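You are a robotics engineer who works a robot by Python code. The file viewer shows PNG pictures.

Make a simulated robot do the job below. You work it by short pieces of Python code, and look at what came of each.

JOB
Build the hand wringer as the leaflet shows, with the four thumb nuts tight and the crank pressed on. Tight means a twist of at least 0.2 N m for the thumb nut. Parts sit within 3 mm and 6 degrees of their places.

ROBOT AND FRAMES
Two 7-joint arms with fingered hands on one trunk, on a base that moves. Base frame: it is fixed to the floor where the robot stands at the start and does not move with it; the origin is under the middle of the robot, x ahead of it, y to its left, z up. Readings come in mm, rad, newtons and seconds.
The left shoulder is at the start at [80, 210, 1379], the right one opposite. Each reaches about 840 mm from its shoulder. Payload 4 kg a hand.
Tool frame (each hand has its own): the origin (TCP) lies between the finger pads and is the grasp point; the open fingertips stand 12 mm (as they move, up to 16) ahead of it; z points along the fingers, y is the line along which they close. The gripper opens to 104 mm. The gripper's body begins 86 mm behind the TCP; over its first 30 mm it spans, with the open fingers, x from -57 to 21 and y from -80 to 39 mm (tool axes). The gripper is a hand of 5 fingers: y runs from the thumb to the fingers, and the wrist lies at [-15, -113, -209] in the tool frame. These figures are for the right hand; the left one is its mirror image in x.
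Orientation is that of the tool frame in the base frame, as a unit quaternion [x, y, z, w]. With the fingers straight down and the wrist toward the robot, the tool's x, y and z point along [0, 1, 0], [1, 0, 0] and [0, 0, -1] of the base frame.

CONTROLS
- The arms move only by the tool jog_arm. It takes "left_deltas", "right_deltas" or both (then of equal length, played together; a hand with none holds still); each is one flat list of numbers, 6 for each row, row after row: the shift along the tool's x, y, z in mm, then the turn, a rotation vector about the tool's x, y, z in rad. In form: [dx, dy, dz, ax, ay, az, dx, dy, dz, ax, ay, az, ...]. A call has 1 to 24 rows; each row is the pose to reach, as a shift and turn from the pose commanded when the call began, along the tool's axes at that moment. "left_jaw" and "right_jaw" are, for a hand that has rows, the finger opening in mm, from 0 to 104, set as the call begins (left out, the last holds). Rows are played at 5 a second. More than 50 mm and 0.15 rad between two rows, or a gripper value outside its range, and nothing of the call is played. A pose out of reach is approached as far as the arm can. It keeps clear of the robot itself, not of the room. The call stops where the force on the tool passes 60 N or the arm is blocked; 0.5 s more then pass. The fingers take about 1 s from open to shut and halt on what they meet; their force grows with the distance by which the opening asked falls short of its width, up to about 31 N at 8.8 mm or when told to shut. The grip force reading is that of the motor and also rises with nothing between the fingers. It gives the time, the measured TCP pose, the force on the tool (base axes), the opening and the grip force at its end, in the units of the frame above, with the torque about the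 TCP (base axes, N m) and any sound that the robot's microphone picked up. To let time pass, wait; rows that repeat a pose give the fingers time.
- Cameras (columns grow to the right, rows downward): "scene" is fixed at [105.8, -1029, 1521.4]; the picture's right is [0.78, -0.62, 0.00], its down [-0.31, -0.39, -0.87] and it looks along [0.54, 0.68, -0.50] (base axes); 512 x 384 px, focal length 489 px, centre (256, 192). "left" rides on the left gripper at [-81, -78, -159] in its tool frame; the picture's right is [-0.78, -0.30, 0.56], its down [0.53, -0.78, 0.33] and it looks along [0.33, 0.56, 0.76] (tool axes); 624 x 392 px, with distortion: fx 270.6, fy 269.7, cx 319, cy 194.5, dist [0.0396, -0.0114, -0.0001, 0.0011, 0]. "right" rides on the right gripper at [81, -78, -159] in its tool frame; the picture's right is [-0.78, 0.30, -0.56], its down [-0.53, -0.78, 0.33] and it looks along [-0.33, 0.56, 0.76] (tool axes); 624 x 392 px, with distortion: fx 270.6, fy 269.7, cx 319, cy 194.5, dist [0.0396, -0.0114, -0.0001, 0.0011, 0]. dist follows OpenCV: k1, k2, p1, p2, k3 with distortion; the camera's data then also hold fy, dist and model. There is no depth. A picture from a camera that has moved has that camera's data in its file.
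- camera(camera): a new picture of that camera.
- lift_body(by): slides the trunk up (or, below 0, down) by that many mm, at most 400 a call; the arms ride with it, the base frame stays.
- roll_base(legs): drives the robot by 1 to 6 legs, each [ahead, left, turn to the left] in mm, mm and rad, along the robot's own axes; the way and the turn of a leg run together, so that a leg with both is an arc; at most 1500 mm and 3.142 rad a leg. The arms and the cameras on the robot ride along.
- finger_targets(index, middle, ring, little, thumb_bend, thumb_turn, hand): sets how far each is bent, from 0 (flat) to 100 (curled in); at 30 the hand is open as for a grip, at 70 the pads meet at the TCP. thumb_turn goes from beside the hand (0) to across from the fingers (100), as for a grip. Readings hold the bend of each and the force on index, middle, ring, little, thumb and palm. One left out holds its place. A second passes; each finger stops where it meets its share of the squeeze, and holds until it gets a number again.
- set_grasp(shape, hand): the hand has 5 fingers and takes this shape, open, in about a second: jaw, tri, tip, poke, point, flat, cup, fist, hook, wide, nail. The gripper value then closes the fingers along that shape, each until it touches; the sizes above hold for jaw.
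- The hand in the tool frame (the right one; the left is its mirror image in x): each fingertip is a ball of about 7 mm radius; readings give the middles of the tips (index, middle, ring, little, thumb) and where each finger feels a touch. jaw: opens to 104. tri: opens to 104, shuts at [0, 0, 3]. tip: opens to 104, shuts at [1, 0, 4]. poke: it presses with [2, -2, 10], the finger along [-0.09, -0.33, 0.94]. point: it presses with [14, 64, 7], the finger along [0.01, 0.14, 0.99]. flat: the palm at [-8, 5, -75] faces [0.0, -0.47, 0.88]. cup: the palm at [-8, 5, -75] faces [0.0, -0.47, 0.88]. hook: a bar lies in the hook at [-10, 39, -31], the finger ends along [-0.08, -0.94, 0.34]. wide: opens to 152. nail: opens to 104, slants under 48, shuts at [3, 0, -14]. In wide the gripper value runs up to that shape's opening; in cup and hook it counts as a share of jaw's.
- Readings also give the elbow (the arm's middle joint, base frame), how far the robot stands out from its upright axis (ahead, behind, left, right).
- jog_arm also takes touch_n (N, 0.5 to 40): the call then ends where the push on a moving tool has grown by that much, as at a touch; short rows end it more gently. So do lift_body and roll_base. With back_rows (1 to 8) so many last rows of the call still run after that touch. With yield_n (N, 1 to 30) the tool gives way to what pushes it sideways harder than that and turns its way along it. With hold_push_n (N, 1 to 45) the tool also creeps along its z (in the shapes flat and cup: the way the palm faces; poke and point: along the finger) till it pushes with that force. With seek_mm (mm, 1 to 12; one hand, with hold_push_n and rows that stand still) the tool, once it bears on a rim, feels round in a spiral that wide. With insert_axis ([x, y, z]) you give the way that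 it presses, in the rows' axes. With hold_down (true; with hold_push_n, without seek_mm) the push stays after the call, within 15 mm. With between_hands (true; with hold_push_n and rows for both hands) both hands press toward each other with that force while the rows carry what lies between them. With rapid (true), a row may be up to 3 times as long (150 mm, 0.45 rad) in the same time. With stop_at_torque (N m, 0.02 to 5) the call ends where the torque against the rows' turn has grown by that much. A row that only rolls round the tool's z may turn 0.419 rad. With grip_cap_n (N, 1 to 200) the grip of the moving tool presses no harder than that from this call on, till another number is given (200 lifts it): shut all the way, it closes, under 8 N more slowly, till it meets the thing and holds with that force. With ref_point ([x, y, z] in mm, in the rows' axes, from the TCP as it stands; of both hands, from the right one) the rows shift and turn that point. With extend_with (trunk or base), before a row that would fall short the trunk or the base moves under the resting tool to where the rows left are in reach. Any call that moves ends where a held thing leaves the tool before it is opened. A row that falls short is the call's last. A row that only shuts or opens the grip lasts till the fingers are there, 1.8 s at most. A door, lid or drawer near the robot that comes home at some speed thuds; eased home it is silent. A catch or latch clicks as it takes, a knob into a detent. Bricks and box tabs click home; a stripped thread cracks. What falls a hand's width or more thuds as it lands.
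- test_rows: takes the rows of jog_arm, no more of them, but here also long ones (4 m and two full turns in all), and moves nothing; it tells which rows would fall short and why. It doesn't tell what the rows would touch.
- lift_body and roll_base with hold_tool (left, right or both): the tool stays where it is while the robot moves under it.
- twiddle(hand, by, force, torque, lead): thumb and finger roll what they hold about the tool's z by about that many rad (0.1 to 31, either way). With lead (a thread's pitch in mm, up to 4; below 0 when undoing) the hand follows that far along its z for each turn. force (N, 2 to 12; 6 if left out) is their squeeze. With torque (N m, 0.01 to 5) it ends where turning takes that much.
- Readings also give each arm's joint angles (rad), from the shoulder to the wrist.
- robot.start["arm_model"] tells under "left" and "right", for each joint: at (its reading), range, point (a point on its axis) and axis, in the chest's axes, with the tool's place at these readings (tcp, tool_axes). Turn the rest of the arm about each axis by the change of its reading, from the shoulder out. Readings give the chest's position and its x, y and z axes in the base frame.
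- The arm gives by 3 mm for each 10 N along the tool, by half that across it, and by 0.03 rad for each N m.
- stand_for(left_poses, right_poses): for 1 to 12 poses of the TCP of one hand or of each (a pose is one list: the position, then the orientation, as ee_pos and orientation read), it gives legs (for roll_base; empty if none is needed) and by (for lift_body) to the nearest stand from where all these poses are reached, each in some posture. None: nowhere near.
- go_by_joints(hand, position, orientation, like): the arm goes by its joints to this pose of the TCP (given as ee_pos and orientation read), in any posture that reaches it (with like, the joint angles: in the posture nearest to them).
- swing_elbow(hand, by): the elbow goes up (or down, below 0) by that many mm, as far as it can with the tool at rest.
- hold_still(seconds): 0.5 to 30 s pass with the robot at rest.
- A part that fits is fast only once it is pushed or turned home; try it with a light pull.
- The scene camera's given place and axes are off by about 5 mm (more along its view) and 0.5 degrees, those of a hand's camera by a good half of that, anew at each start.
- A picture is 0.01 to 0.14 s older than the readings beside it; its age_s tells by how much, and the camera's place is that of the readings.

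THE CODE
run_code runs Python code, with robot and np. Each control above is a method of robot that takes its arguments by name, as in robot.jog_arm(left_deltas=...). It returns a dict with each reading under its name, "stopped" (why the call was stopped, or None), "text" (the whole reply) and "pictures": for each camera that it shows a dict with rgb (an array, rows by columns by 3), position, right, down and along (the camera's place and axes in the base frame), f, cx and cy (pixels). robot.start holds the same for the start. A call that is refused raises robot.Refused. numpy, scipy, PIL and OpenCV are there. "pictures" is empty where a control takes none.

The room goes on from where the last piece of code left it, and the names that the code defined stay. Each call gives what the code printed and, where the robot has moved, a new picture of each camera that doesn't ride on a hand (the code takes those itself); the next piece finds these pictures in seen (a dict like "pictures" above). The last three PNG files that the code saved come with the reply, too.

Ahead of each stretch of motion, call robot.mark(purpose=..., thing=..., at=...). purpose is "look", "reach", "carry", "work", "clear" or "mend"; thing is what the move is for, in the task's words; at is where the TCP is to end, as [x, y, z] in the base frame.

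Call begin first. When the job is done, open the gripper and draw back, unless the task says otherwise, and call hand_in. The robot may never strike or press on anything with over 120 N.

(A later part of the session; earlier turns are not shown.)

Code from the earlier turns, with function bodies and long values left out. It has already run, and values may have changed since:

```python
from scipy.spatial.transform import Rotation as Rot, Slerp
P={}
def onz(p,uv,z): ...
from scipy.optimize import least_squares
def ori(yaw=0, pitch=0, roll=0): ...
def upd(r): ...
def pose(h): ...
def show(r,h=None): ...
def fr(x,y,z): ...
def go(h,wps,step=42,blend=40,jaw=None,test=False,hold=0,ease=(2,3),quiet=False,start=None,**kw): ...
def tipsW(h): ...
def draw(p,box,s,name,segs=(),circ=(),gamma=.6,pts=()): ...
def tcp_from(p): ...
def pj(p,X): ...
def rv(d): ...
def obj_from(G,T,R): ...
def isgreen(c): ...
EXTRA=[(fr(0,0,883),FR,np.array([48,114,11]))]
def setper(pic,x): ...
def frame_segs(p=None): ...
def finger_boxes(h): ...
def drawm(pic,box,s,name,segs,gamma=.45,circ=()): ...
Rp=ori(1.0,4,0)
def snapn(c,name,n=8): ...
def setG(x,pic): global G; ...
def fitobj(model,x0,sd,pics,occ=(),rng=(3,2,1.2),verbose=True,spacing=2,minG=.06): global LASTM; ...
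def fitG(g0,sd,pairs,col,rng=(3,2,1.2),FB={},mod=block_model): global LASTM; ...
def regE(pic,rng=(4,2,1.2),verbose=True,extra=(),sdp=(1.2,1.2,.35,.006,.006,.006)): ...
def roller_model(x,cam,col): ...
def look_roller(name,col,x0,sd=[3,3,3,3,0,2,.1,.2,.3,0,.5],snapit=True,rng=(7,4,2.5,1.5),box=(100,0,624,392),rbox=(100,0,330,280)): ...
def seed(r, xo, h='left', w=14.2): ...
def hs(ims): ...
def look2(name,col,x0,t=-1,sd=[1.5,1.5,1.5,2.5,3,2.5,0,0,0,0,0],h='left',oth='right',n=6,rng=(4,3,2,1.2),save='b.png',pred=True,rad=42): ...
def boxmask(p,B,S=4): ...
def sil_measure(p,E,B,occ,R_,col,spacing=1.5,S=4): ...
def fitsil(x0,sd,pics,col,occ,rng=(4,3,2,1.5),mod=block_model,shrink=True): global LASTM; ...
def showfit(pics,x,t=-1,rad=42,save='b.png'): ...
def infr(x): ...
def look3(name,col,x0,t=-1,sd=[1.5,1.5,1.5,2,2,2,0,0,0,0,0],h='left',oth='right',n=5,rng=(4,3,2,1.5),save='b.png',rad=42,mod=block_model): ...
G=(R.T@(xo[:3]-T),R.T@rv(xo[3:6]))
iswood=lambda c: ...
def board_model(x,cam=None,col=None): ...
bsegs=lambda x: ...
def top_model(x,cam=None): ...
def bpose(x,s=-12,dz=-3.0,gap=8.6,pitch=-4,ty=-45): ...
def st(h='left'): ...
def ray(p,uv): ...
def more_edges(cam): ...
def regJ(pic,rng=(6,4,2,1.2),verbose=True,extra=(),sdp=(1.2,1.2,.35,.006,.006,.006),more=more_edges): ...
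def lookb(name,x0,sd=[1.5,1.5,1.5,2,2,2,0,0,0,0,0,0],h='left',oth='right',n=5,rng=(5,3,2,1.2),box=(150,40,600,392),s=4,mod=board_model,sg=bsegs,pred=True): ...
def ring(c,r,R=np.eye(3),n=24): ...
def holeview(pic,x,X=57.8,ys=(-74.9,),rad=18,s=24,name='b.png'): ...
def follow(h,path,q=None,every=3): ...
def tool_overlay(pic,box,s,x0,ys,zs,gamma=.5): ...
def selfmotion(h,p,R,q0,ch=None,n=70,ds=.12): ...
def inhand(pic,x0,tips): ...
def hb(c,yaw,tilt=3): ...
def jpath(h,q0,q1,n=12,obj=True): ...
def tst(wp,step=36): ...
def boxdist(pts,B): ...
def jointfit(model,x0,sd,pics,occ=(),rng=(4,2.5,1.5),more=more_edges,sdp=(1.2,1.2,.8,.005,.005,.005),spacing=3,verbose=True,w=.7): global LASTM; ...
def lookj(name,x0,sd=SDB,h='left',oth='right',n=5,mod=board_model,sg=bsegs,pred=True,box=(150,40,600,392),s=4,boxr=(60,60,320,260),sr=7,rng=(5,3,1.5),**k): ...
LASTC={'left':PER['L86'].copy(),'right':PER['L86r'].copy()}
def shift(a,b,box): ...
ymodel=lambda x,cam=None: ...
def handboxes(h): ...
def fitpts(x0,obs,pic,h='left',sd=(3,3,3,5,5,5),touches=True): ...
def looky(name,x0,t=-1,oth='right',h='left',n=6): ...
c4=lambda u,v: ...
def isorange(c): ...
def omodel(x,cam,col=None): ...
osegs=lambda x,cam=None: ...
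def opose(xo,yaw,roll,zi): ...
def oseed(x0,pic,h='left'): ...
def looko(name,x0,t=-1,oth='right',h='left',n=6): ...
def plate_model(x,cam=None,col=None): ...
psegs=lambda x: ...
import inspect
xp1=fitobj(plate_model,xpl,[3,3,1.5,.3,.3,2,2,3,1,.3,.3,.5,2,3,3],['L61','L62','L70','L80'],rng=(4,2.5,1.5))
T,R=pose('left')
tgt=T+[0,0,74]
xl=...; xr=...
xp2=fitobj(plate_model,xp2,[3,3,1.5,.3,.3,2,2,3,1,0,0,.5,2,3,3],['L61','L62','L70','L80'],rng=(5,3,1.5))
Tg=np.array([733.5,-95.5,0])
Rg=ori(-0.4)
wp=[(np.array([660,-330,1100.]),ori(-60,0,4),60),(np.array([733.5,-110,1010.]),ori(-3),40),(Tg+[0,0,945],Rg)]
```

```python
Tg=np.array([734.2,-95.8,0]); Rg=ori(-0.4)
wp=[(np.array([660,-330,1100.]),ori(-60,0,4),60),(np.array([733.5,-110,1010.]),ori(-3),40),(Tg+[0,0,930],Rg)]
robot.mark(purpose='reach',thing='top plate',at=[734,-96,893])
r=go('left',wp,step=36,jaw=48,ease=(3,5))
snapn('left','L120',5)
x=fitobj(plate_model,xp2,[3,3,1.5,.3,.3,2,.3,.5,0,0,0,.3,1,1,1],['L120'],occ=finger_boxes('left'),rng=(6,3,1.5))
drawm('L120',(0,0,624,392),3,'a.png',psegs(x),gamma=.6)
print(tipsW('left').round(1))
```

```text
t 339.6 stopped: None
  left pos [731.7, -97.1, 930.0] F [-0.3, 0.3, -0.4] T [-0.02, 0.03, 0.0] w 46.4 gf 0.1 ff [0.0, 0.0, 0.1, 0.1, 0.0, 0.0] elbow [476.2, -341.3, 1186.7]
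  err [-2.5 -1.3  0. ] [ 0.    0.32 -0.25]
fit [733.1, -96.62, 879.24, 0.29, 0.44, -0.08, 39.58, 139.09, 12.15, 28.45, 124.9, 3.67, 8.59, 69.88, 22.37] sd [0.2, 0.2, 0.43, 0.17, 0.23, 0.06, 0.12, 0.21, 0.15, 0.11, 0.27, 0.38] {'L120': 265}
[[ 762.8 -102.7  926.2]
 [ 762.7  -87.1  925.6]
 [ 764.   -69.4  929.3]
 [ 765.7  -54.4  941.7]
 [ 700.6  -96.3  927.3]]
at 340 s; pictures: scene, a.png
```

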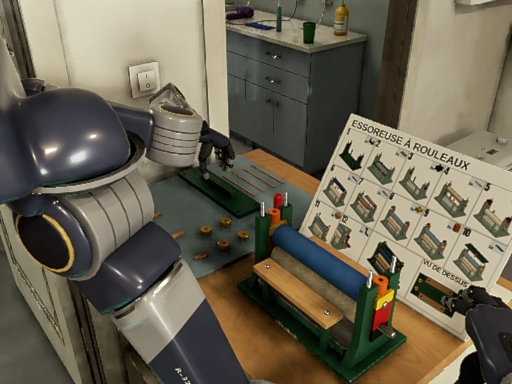

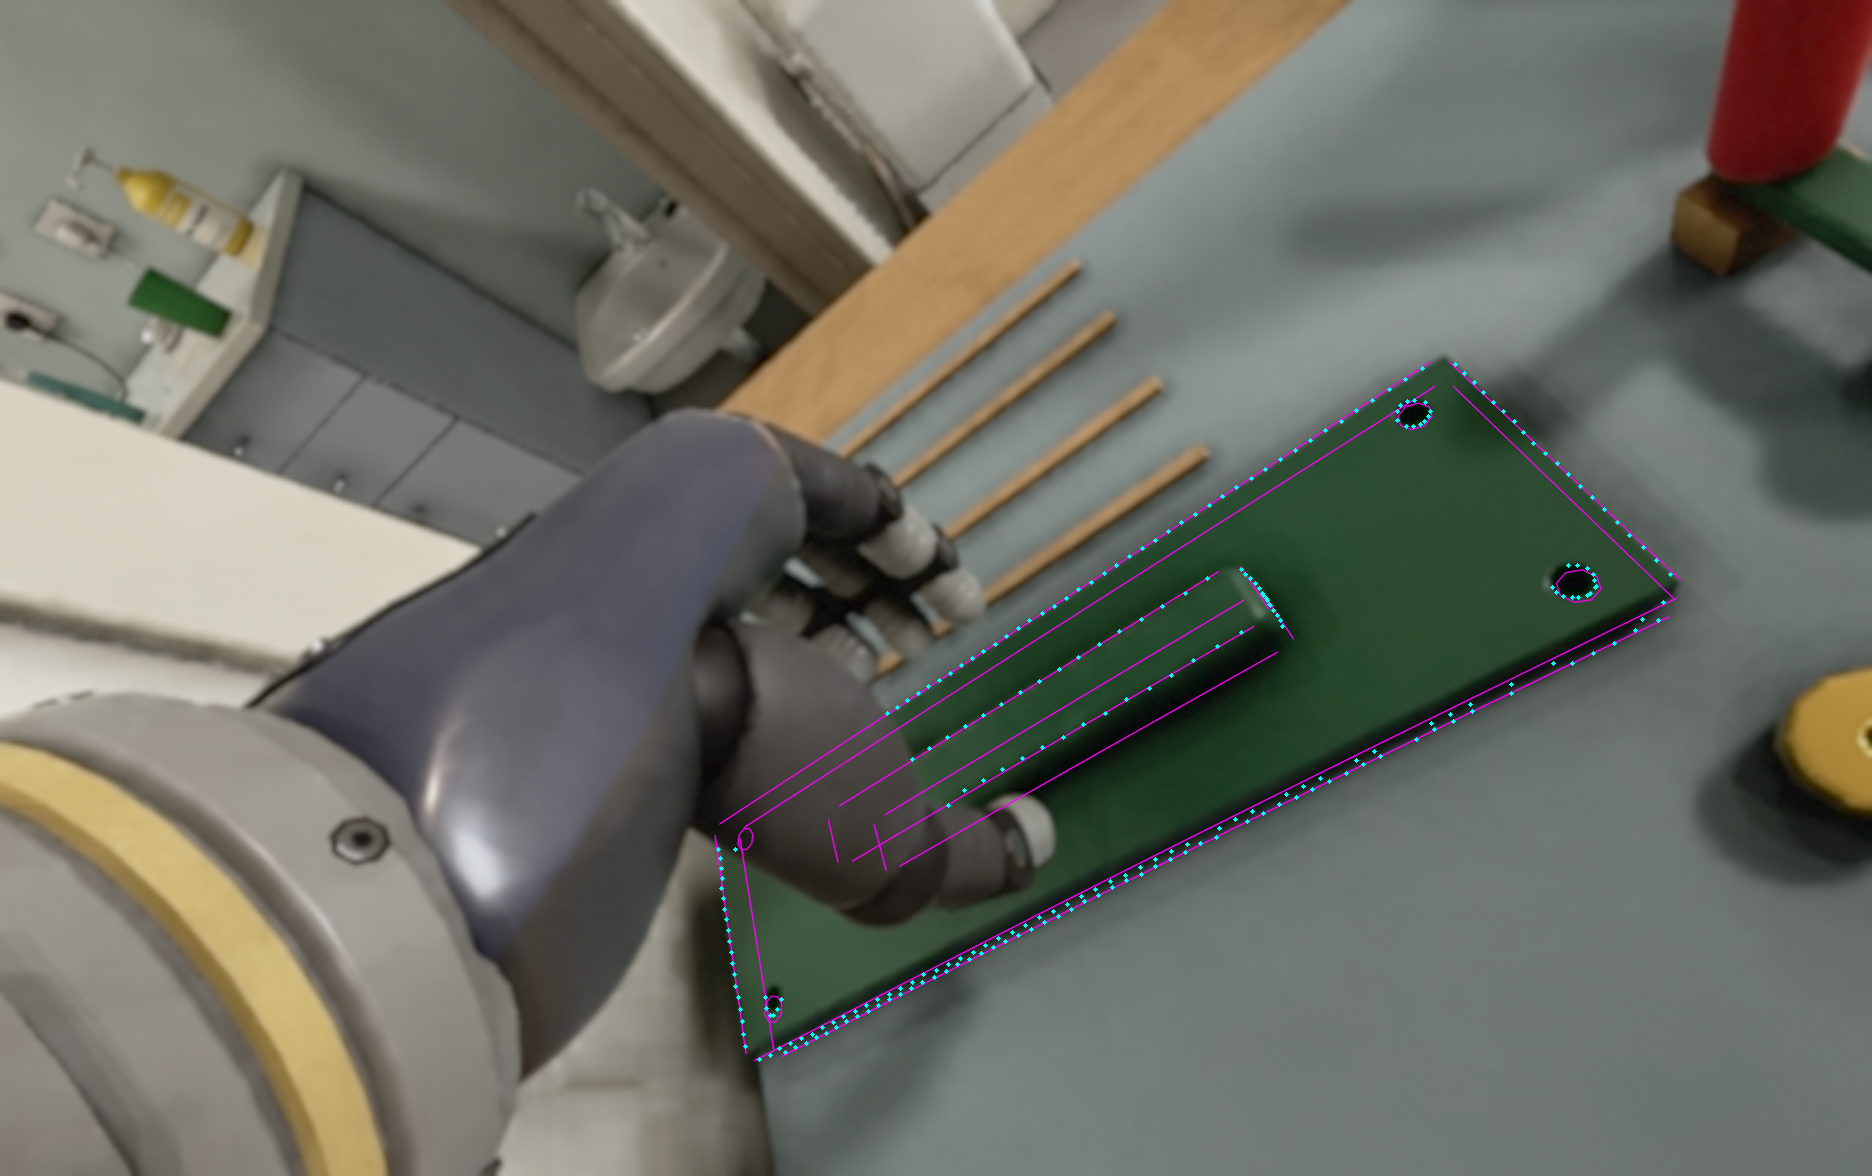

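```python
draw(P['L120'],(380,100,580,260),9,'a.png',gamma=.45)
draw(P['L120'],(220,220,380,370),10,'b.png',gamma=.45)
def blob(p,uv,r=9,thr=.5):
    g=p['rgb'].astype(float)[...,1]; u,v=map(int,np.round(uv)); w=g[v-r:v+r+1,u-r:u+r+1]; bg=np.median(np.r_[w[0],w[-1],w[:,0],w[:,-1]]); lo=w.min()
    m=np.clip((bg-w)/(bg-lo),0,1); m=np.clip((m-.3)/.4,0,1); yy,xx=np.mgrid[-r:r+1,-r:r+1]; return np.array([u+(m*xx).sum()/m.sum(),v+(m*yy).sum()/m.sum()]),m.sum()
for uv,r_ in(((471,138),10),((525,194),12),((257.5,334),8)):
    c,a=blob(P['L120'],uv,r_); print(c.round(1),a.round(0),onz(P['L120'],c,879).round(1),onz(P['L120'],c,878).round(1))
```

```text
[470.7 137.3] 76.0 [ 762.  -221.7  879. ] [ 762.5 -221.9  878. ]
[524.3 193.7] 135.0 [ 705.5 -221.3  879. ] [ 705.8 -221.5  878. ]
[257.8 333. ] 35.0 [707.2  28.1 879. ] [707.5  29.1 878. ]
at 340 s; pictures: a.png, b.png
```

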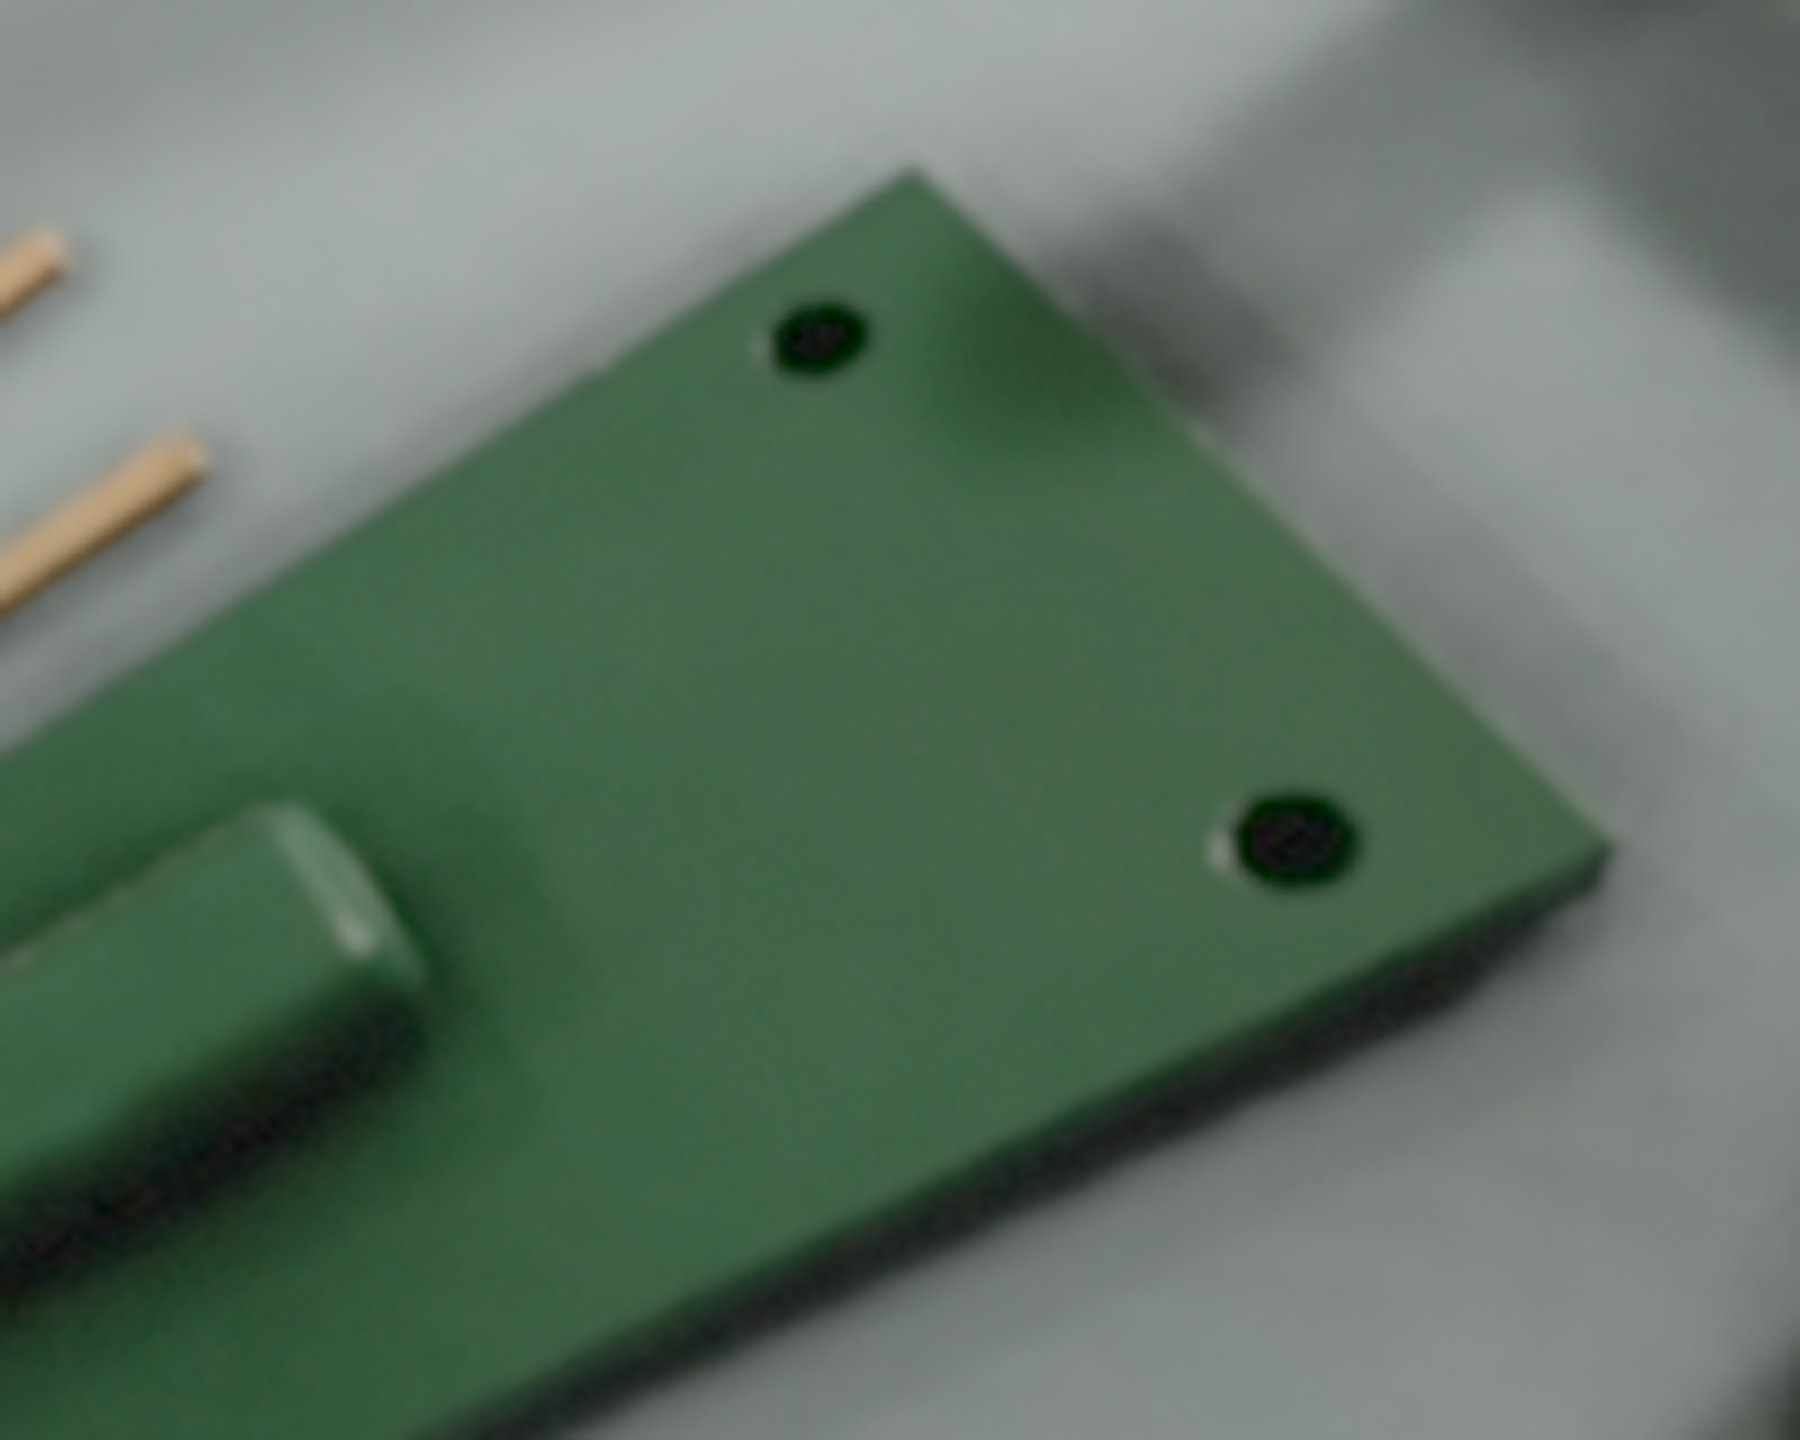

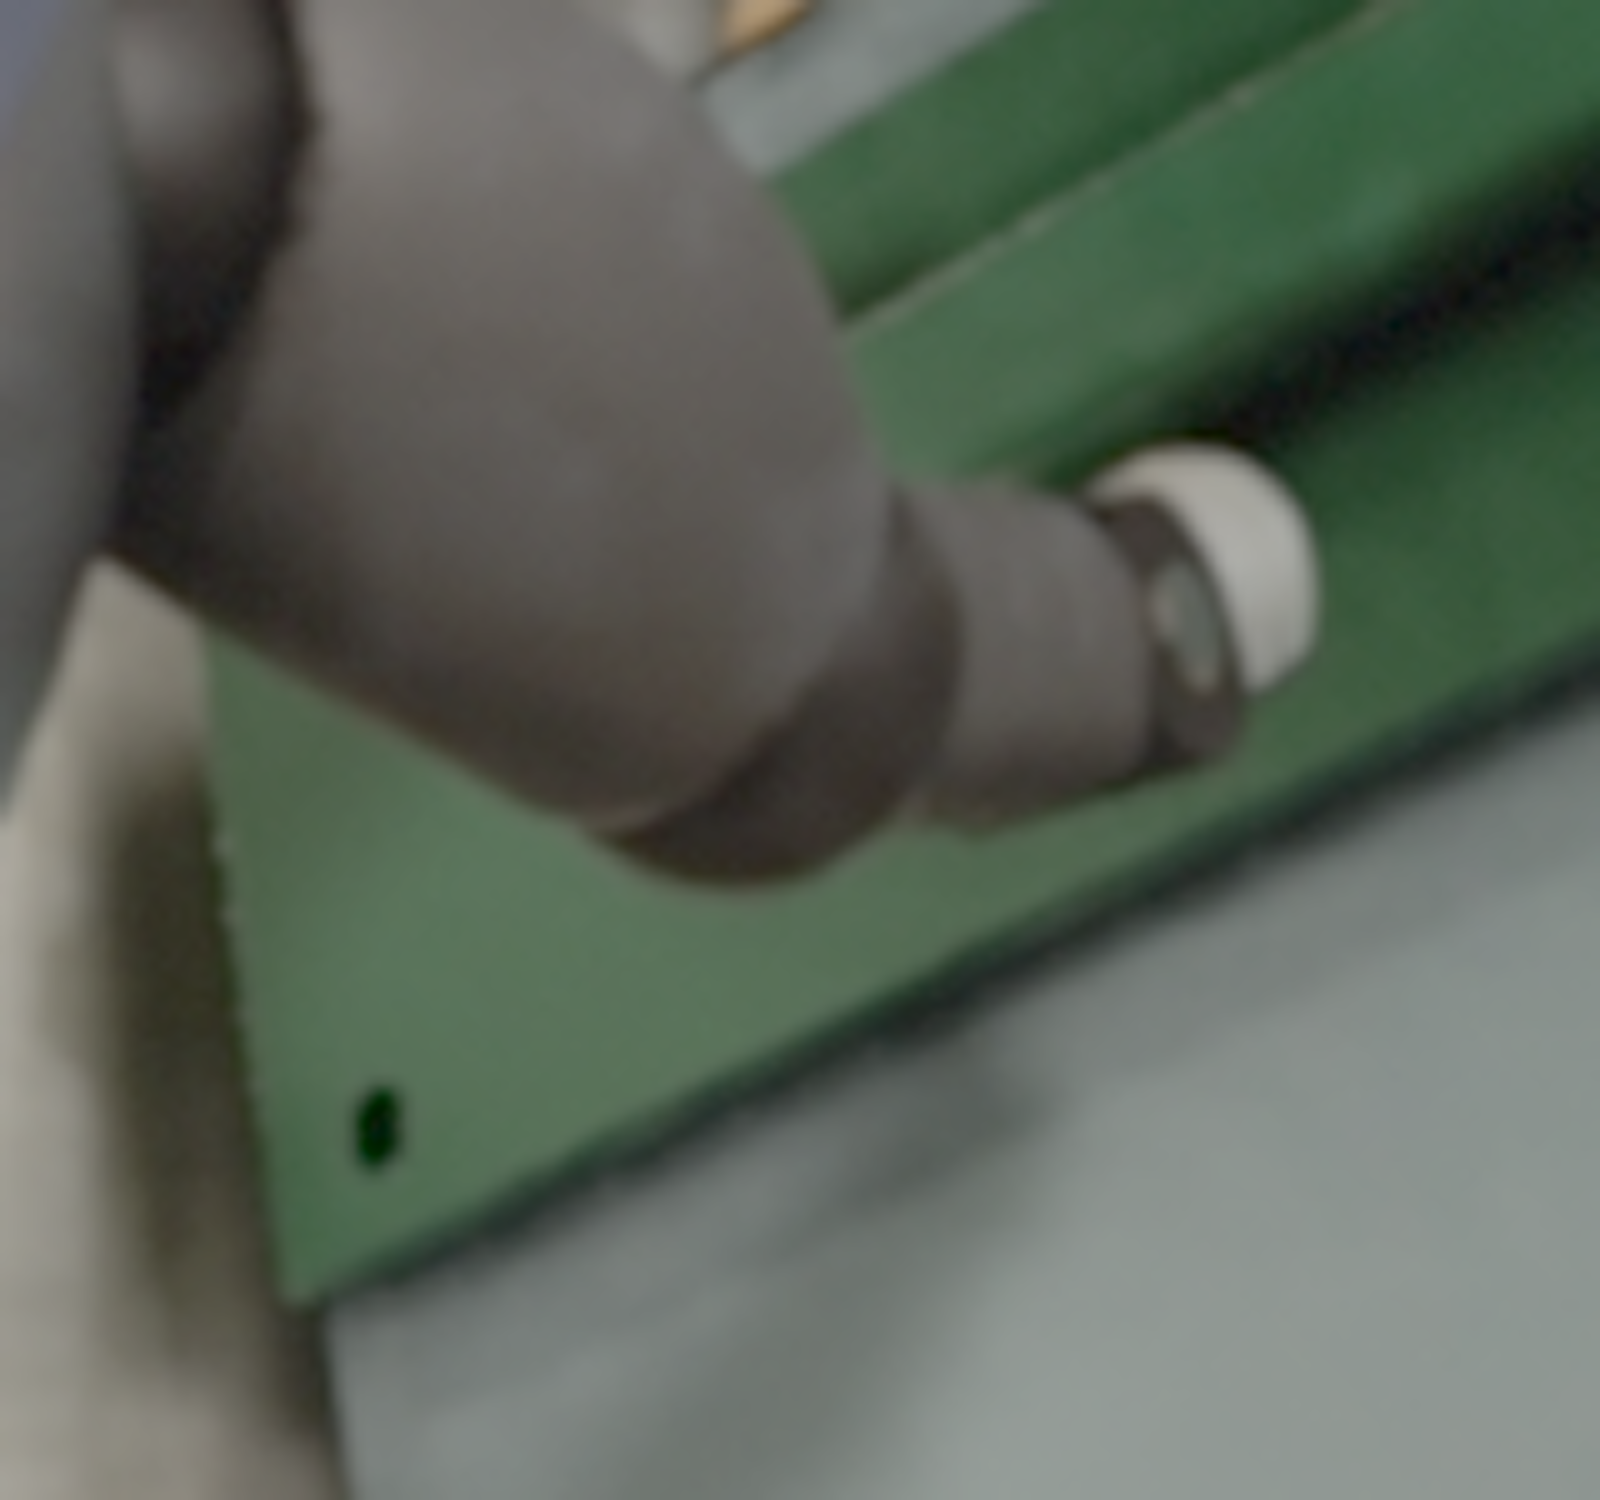

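```python
Tg=np.array([734.8,-98.0,893.0]); Rg=ori(-0.4)
r=go('left',[(Tg,Rg)],step=12,jaw=40,ease=(1,2),touch_n=5)
print(tipsW('left').round(1))
if not r['stopped']:
    r=upd(robot.jog_arm(left_deltas=[0]*6,left_jaw=0,grip_cap_n=200)); show(r,'left'); print(tipsW('left').round(1), r.get('left_touch'))
snapn('left','L121',5)
draw(P['L121'],(150,40,624,392),4,'a.png',gamma=.55);
```

```text
t 341.9 stopped: None
  left pos [736.0, -97.5, 892.6] F [0.9, -0.1, -0.2] T [-0.01, -0.03, -0.01] w 40.5 gf 0.1 ff [0.1, 0.0, 0.0, 0.0, 0.0, 0.0] elbow [471.8, -337.4, 1167.2]
  err [ 1.2  0.5 -0.4] [ 0.08 -0.24  0.08]
[[ 763.3 -102.8  888.5]
 [ 762.4  -86.9  888.9]
 [ 764.2  -70.2  892.8]
 [ 766.5  -54.6  905.4]
 [ 707.9  -96.8  889. ]]
t 343.6 stopped: None
  left pos [736.0, -97.7, 892.9] F [-0.3, -0.3, -0.1] T [0.03, -0.05, -0.13] w 13.3 gf 30.8 ff [10.5, 5.5, 4.2, 0.8, 20.8, 0.1] elbow [471.8, -337.4, 1167.2]
[[ 749.1 -103.5  888.5]
 [ 750.2  -86.6  890.4]
 [ 750.   -71.4  892.1]
 [ 746.8  -54.7  903.9]
 [ 722.4  -97.8  890. ]] [[-5.3, 9.5, 4.9], [10.9, 8.8, 2.9], [27.1, 9.0, 0.5], [43.1, 8.1, -7.0], [-0.2, -7.9, 2.7]]
noise 4.52
at 344 s; pictures: scene, a.png
```

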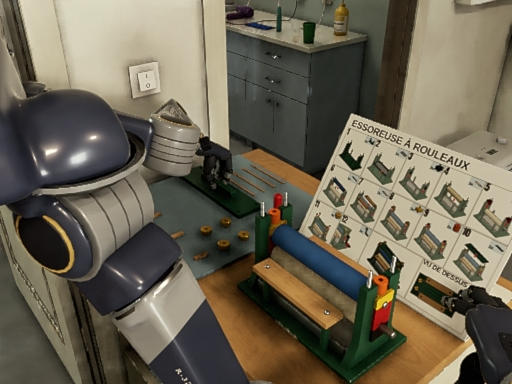

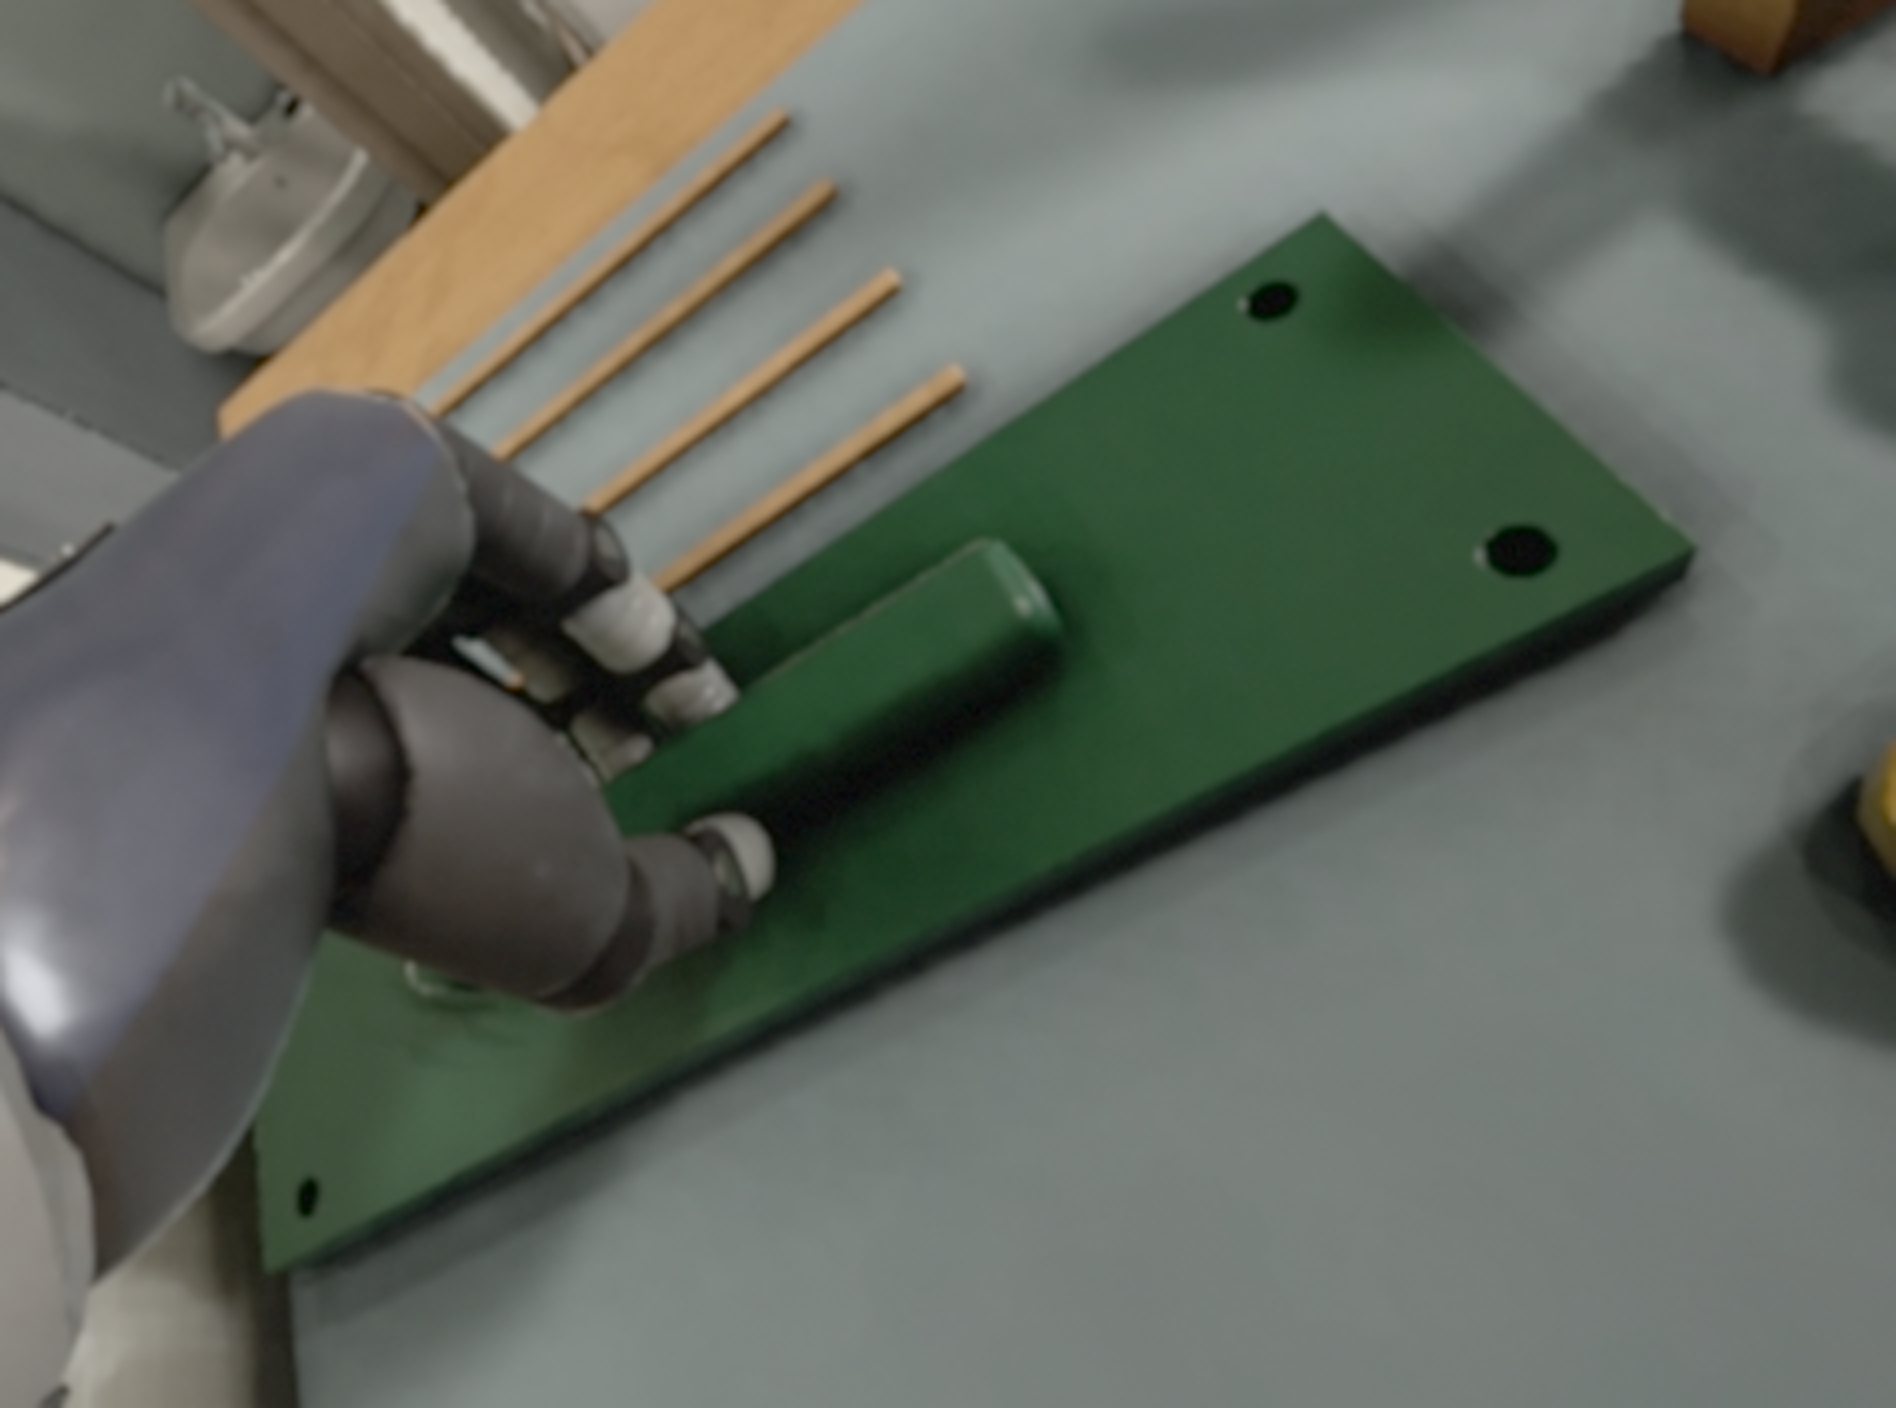

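```python
xg=np.array([734.6,-96.8,879,0,0,-.4,39,139.4,10.5,28.45,124.9,3.9,8.5,69.5,20.])
xg=fitobj(plate_model,xg,[2,2,1,.2,.2,2,.5,.5,1,0,0,.3,1,1,2],['L121'],occ=finger_boxes('left'),rng=(4,2.5,1.5))
setG(xg,'L121')
T,R=pose('left')
robot.mark(purpose='carry',thing='top plate',at=[620,-575,1053])
r=go('left',[(T+[0,-3,32],R)],step=9,ease=(2,2)); print(tipsW('left').round(1), r.get('left_touch'))
snapn('left','L122',5)
To,Ro=obj_from(G,*tcp_from(P['L122'])); x=xg.copy(); x[:3]=To; x[3:6]=np.degrees(Rot.from_matrix(Ro).as_rotvec()); print(x[:6].round(2))
drawm('L122',(150,40,624,392),4,'a.png',psegs(x),gamma=.55);
```

```text
fit [732.53, -96.22, 878.26, 0.11, -0.0, -0.33, 37.74, 139.43, 0.3, 28.45, 124.9, 3.9, 8.29, 70.68, 19.15] sd [0.27, 0.29, 0.53, 0.13, 0.18, 0.04, 0.14, 0.4, 0.15, 0.3, 0.13, 0.32, 0.28] {'L121': 260}
t 345.3 stopped: None
  left pos [736.1, -98.2, 923.4] F [-0.1, 0.9, -8.4] T [0.0, -0.01, 0.01] w 8.9 gf 30.9 ff [16.5, 7.3, 2.2, 0.1, 25.7, 0.1] elbow [476.2, -341.1, 1183.5]
  err [ 0.1  2.5 -1.5] [-0.   -0.    0.16]
[[ 749.4 -100.9  919.5]
 [ 748.2  -87.   919.4]
 [ 746.9  -70.   923.2]
 [ 746.6  -56.6  935.6]
 [ 722.8  -95.9  921.1]] [[-3.3, 9.7, 3.1], [10.3, 8.6, 2.7], [26.7, 6.2, 0.1], None, [1.0, -9.4, 2.7]]
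noise 3.52
[735.58 -97.43 911.46   0.18  -0.08  -0.27]
at 345 s; pictures: scene, a.png
```

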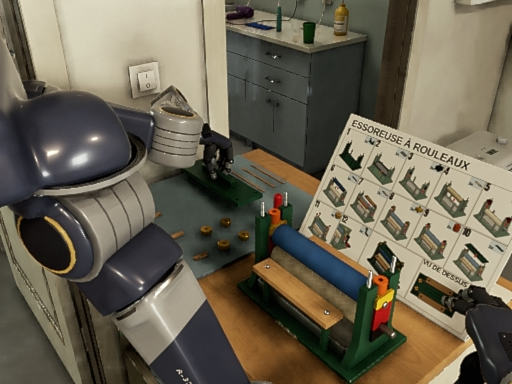

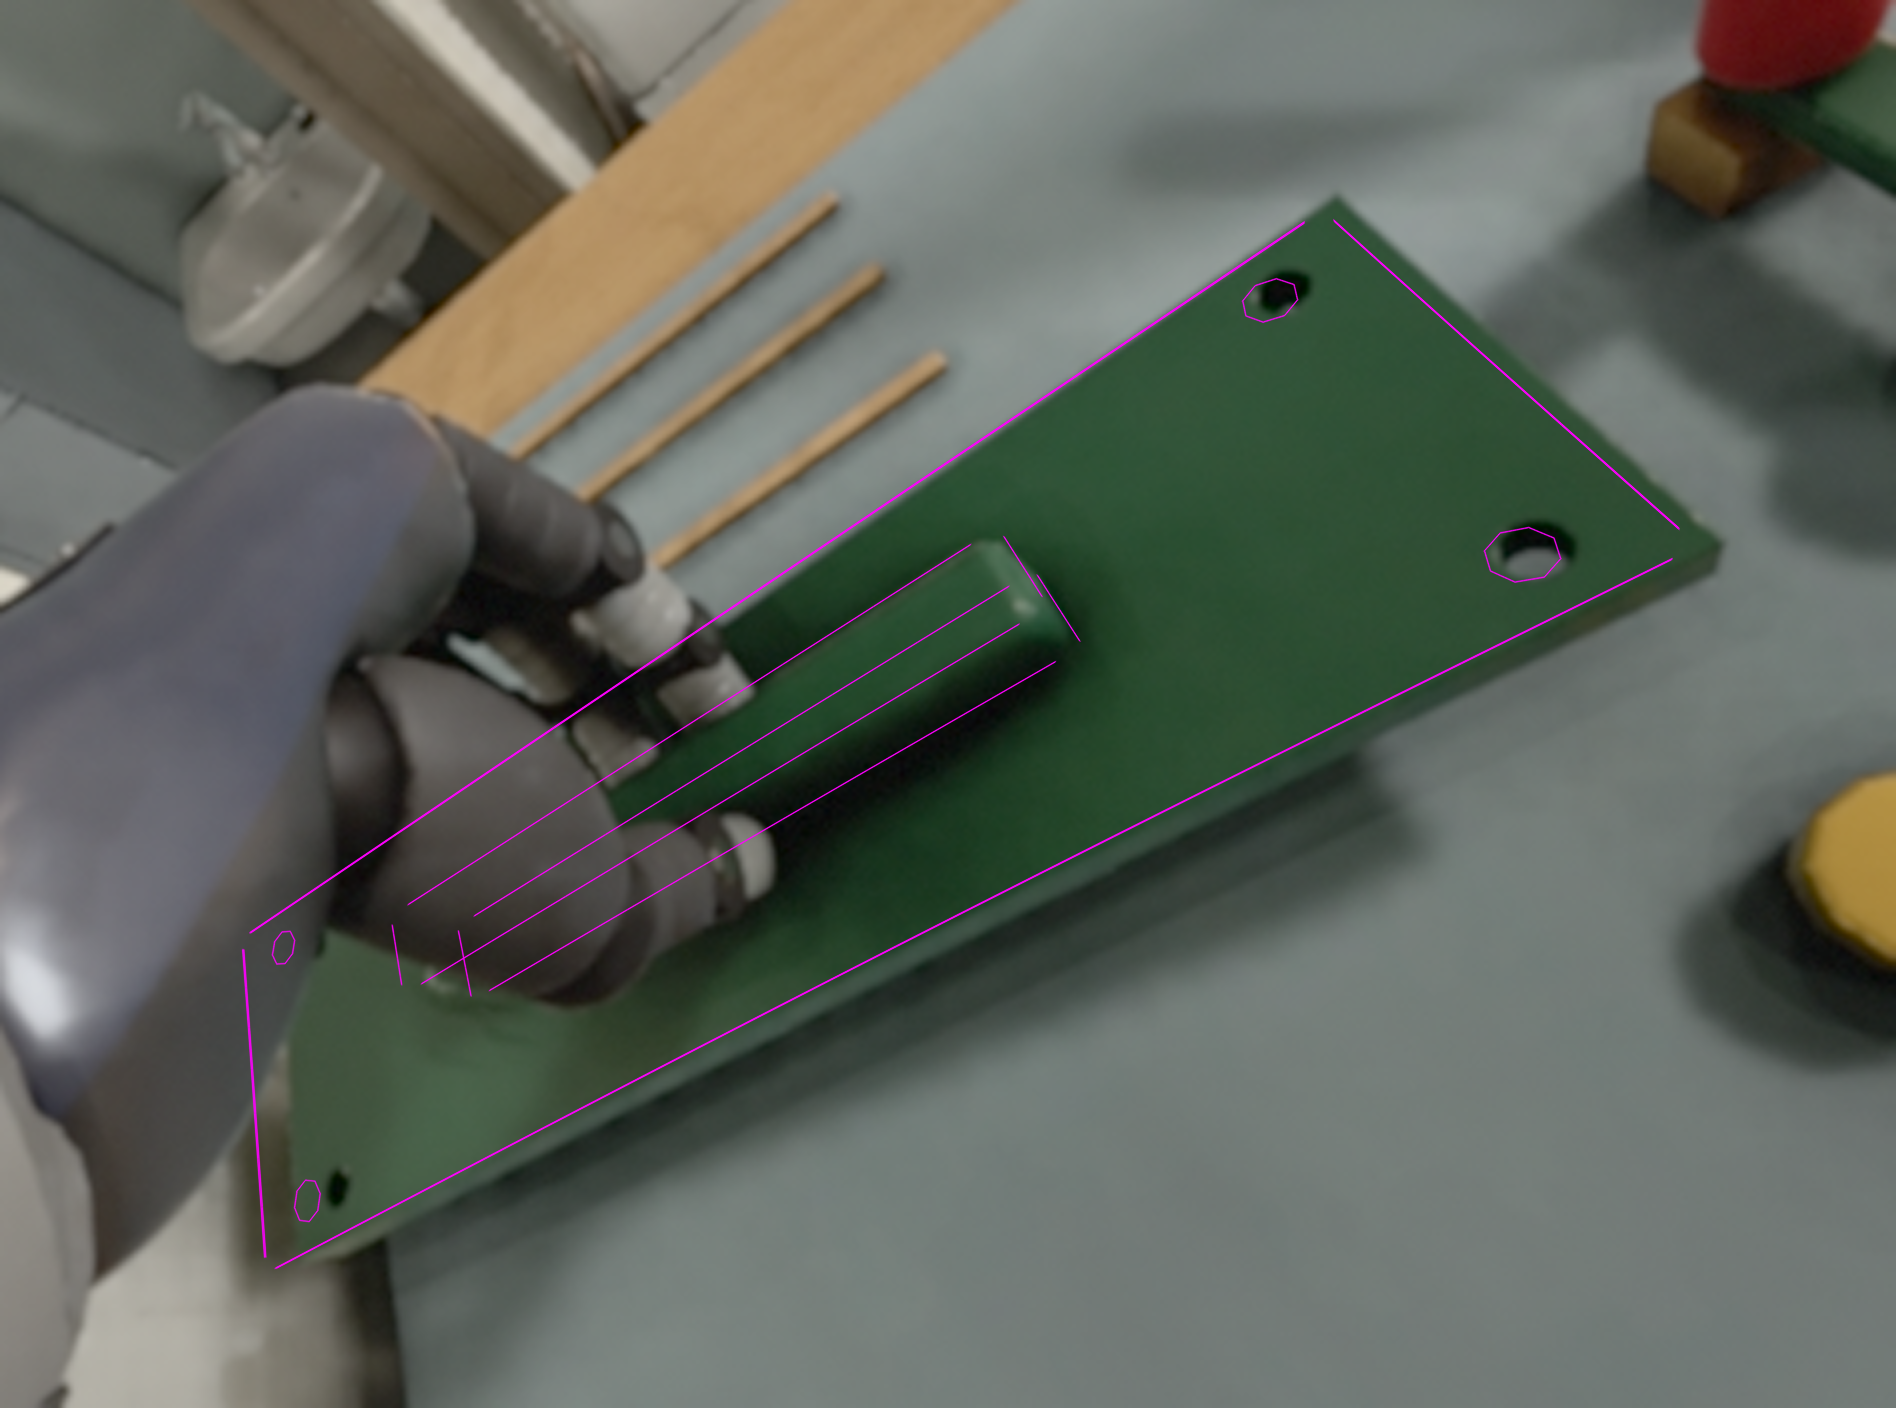

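```python
def plate2(x,cam,inner=False,holes=True,col=None):
    col=col or isgreen; T=x[:3];R=rv(x[3:6]);hw,hl,th,hx,hy,hr,rw,rl,rh=x[6:15]; f=lambda *v:T+R@np.array(v,float); E=[]
    c=Rp.T@(cam-Tp)   # side selection from the seed pose
    for s in(1,-1):
        zs=[0] if s*c[0]<hw+2 else ([-th,0] if inner else [-th])
        for z in zs: E+=[(f(s*hw,a,z),f(s*hw,b,z),col) for a,b in((-hl+3,-hl/3),(-hl/3,hl/3),(hl/3,hl-3))]
        zs=[0] if s*c[1]<hl+2 else ([-th,0] if inner else [-th])
        for z in zs: E+=[(f(-hw+3,s*hl,z),f(hw-3,s*hl,z),col)]
    t=np.linspace(0,2*np.pi,9)
    if holes:
      for s in(1,-1):
        for k in(1,-1):
            q=[f(k*hx+hr/.96*np.cos(a),s*hy+hr/.96*np.sin(a),0) for a in t]; E+=[(a,b,col) for a,b in zip(q,q[1:])]
    return E,[(f(0,0,-th/2),R,np.array([hw-.2,hl-.2,th/2-.2])),(f(0,0,rh/2),R,np.array([rw-.2,rl-.2,rh/2-.2]))]
def seedp(x):
    global Tp,Rp; Tp=x[:3].copy(); Rp=rv(x[3:6])
def ppts(x,loc): return x[:3]+np.array(loc,float)@rv(x[3:6]).T
def fitp(x0,pic,loc,uv):
    f=lambda y:(pj(P[pic],ppts(y,loc))-uv).ravel(); s=least_squares(f,x0[:6]); x=x0.copy(); x[:6]=s.x; print('pts',x[:6].round(2),np.abs(s.fun).max().round(2)); return x
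U=lambda a,box=(150,40),s=4:(np.array(a,float)+.5)/s-.5+box
hx,hy=28.45,124.9
uv=U([(1272,300),(1520,550),(308,1197),(1322,211),(1696,548),(268,1270)])
def f(y): 
    loc=[(hx,-hy,0),(-hx,-hy,0),(-hx,hy,0),(y[6],-y[7],0),(-y[6],-y[7],0),(-y[6],y[7],0)]; return (pj(P['L121'],ppts(y,loc))-uv).ravel()
s=least_squares(f,[734.6,-96.8,879,0,0,-.4,39,139.4]); print(s.x.round(2),s.fun.round(2))
xg=np.r_[s.x,10.5,hx,hy,3.9,8.5,69.5,20.]; seedp(xg)
xg=fitobj(lambda x,c:plate2(x,c,True),xg,[2,2,2,1,1,2,1,1,2,0,0,.3,0,0,0],['L121'],occ=[],rng=(1.5,1.2))
drawm('L121',(150,40,624,392),4,'a.png',[e[:2] for e in plate2(xg,P['L121']['position'],True)[0]],gamma=.55)
uv=U([(1280,291),(1534,547),(337,1187),(1337,196),(1724,543),(293,1245)]); hw,hl=xg[6:8]
loc=[(hx,-hy,0),(-hx,-hy,0),(-hx,hy,0),(hw,-hl,0),(-hw,-hl,0),(-hw,hl,0)]
xh=xg.copy(); xh[2]=911; xh=fitp(xh,'L122',loc[:5],uv[:5]); seedp(xh)
xh=fitobj(lambda x,c:plate2(x,c,False),xh,[2,2,2,2,2,2]+[0]*9,['L122'],occ=finger_boxes('left'),rng=(2,1.2))
drawm('L122',(150,40,624,392),4,'b.png',[e[:2] for e in plate2(xh,P['L122']['position'],True)[0]],gamma=.55);
```

```text
[733.48 -97.2  877.09   0.96  -0.66  -0.16  38.2  139.25] [-0.03  0.12  0.39  0.46  0.14 -0.35 -0.33 -0.11 -0.08 -0.34 -0.15  0.18]
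fit [733.08, -96.76, 877.44, 0.56, 0.35, -0.21, 38.15, 139.49, 7.04, 28.45, 124.9, 3.96, 8.5, 69.5, 20.0] sd [0.17, 0.21, 0.27, 0.21, 0.39, 0.07, 0.11, 0.13, 0.4, 0.07] {'L121': 215}
pts [735.63 -98.31 909.14  -2.75   1.78  -1.21] 0.67
fit [733.96, -97.77, 910.33, -3.21, 1.54, -1.14, 38.15, 139.49, 7.04, 28.45, 124.9, 3.96, 8.5, 69.5, 20.0] sd [0.09, 0.16, 0.2, 0.15, 0.33, 0.07] {'L122': 175}
at 345 s; pictures: a.png, b.png
```

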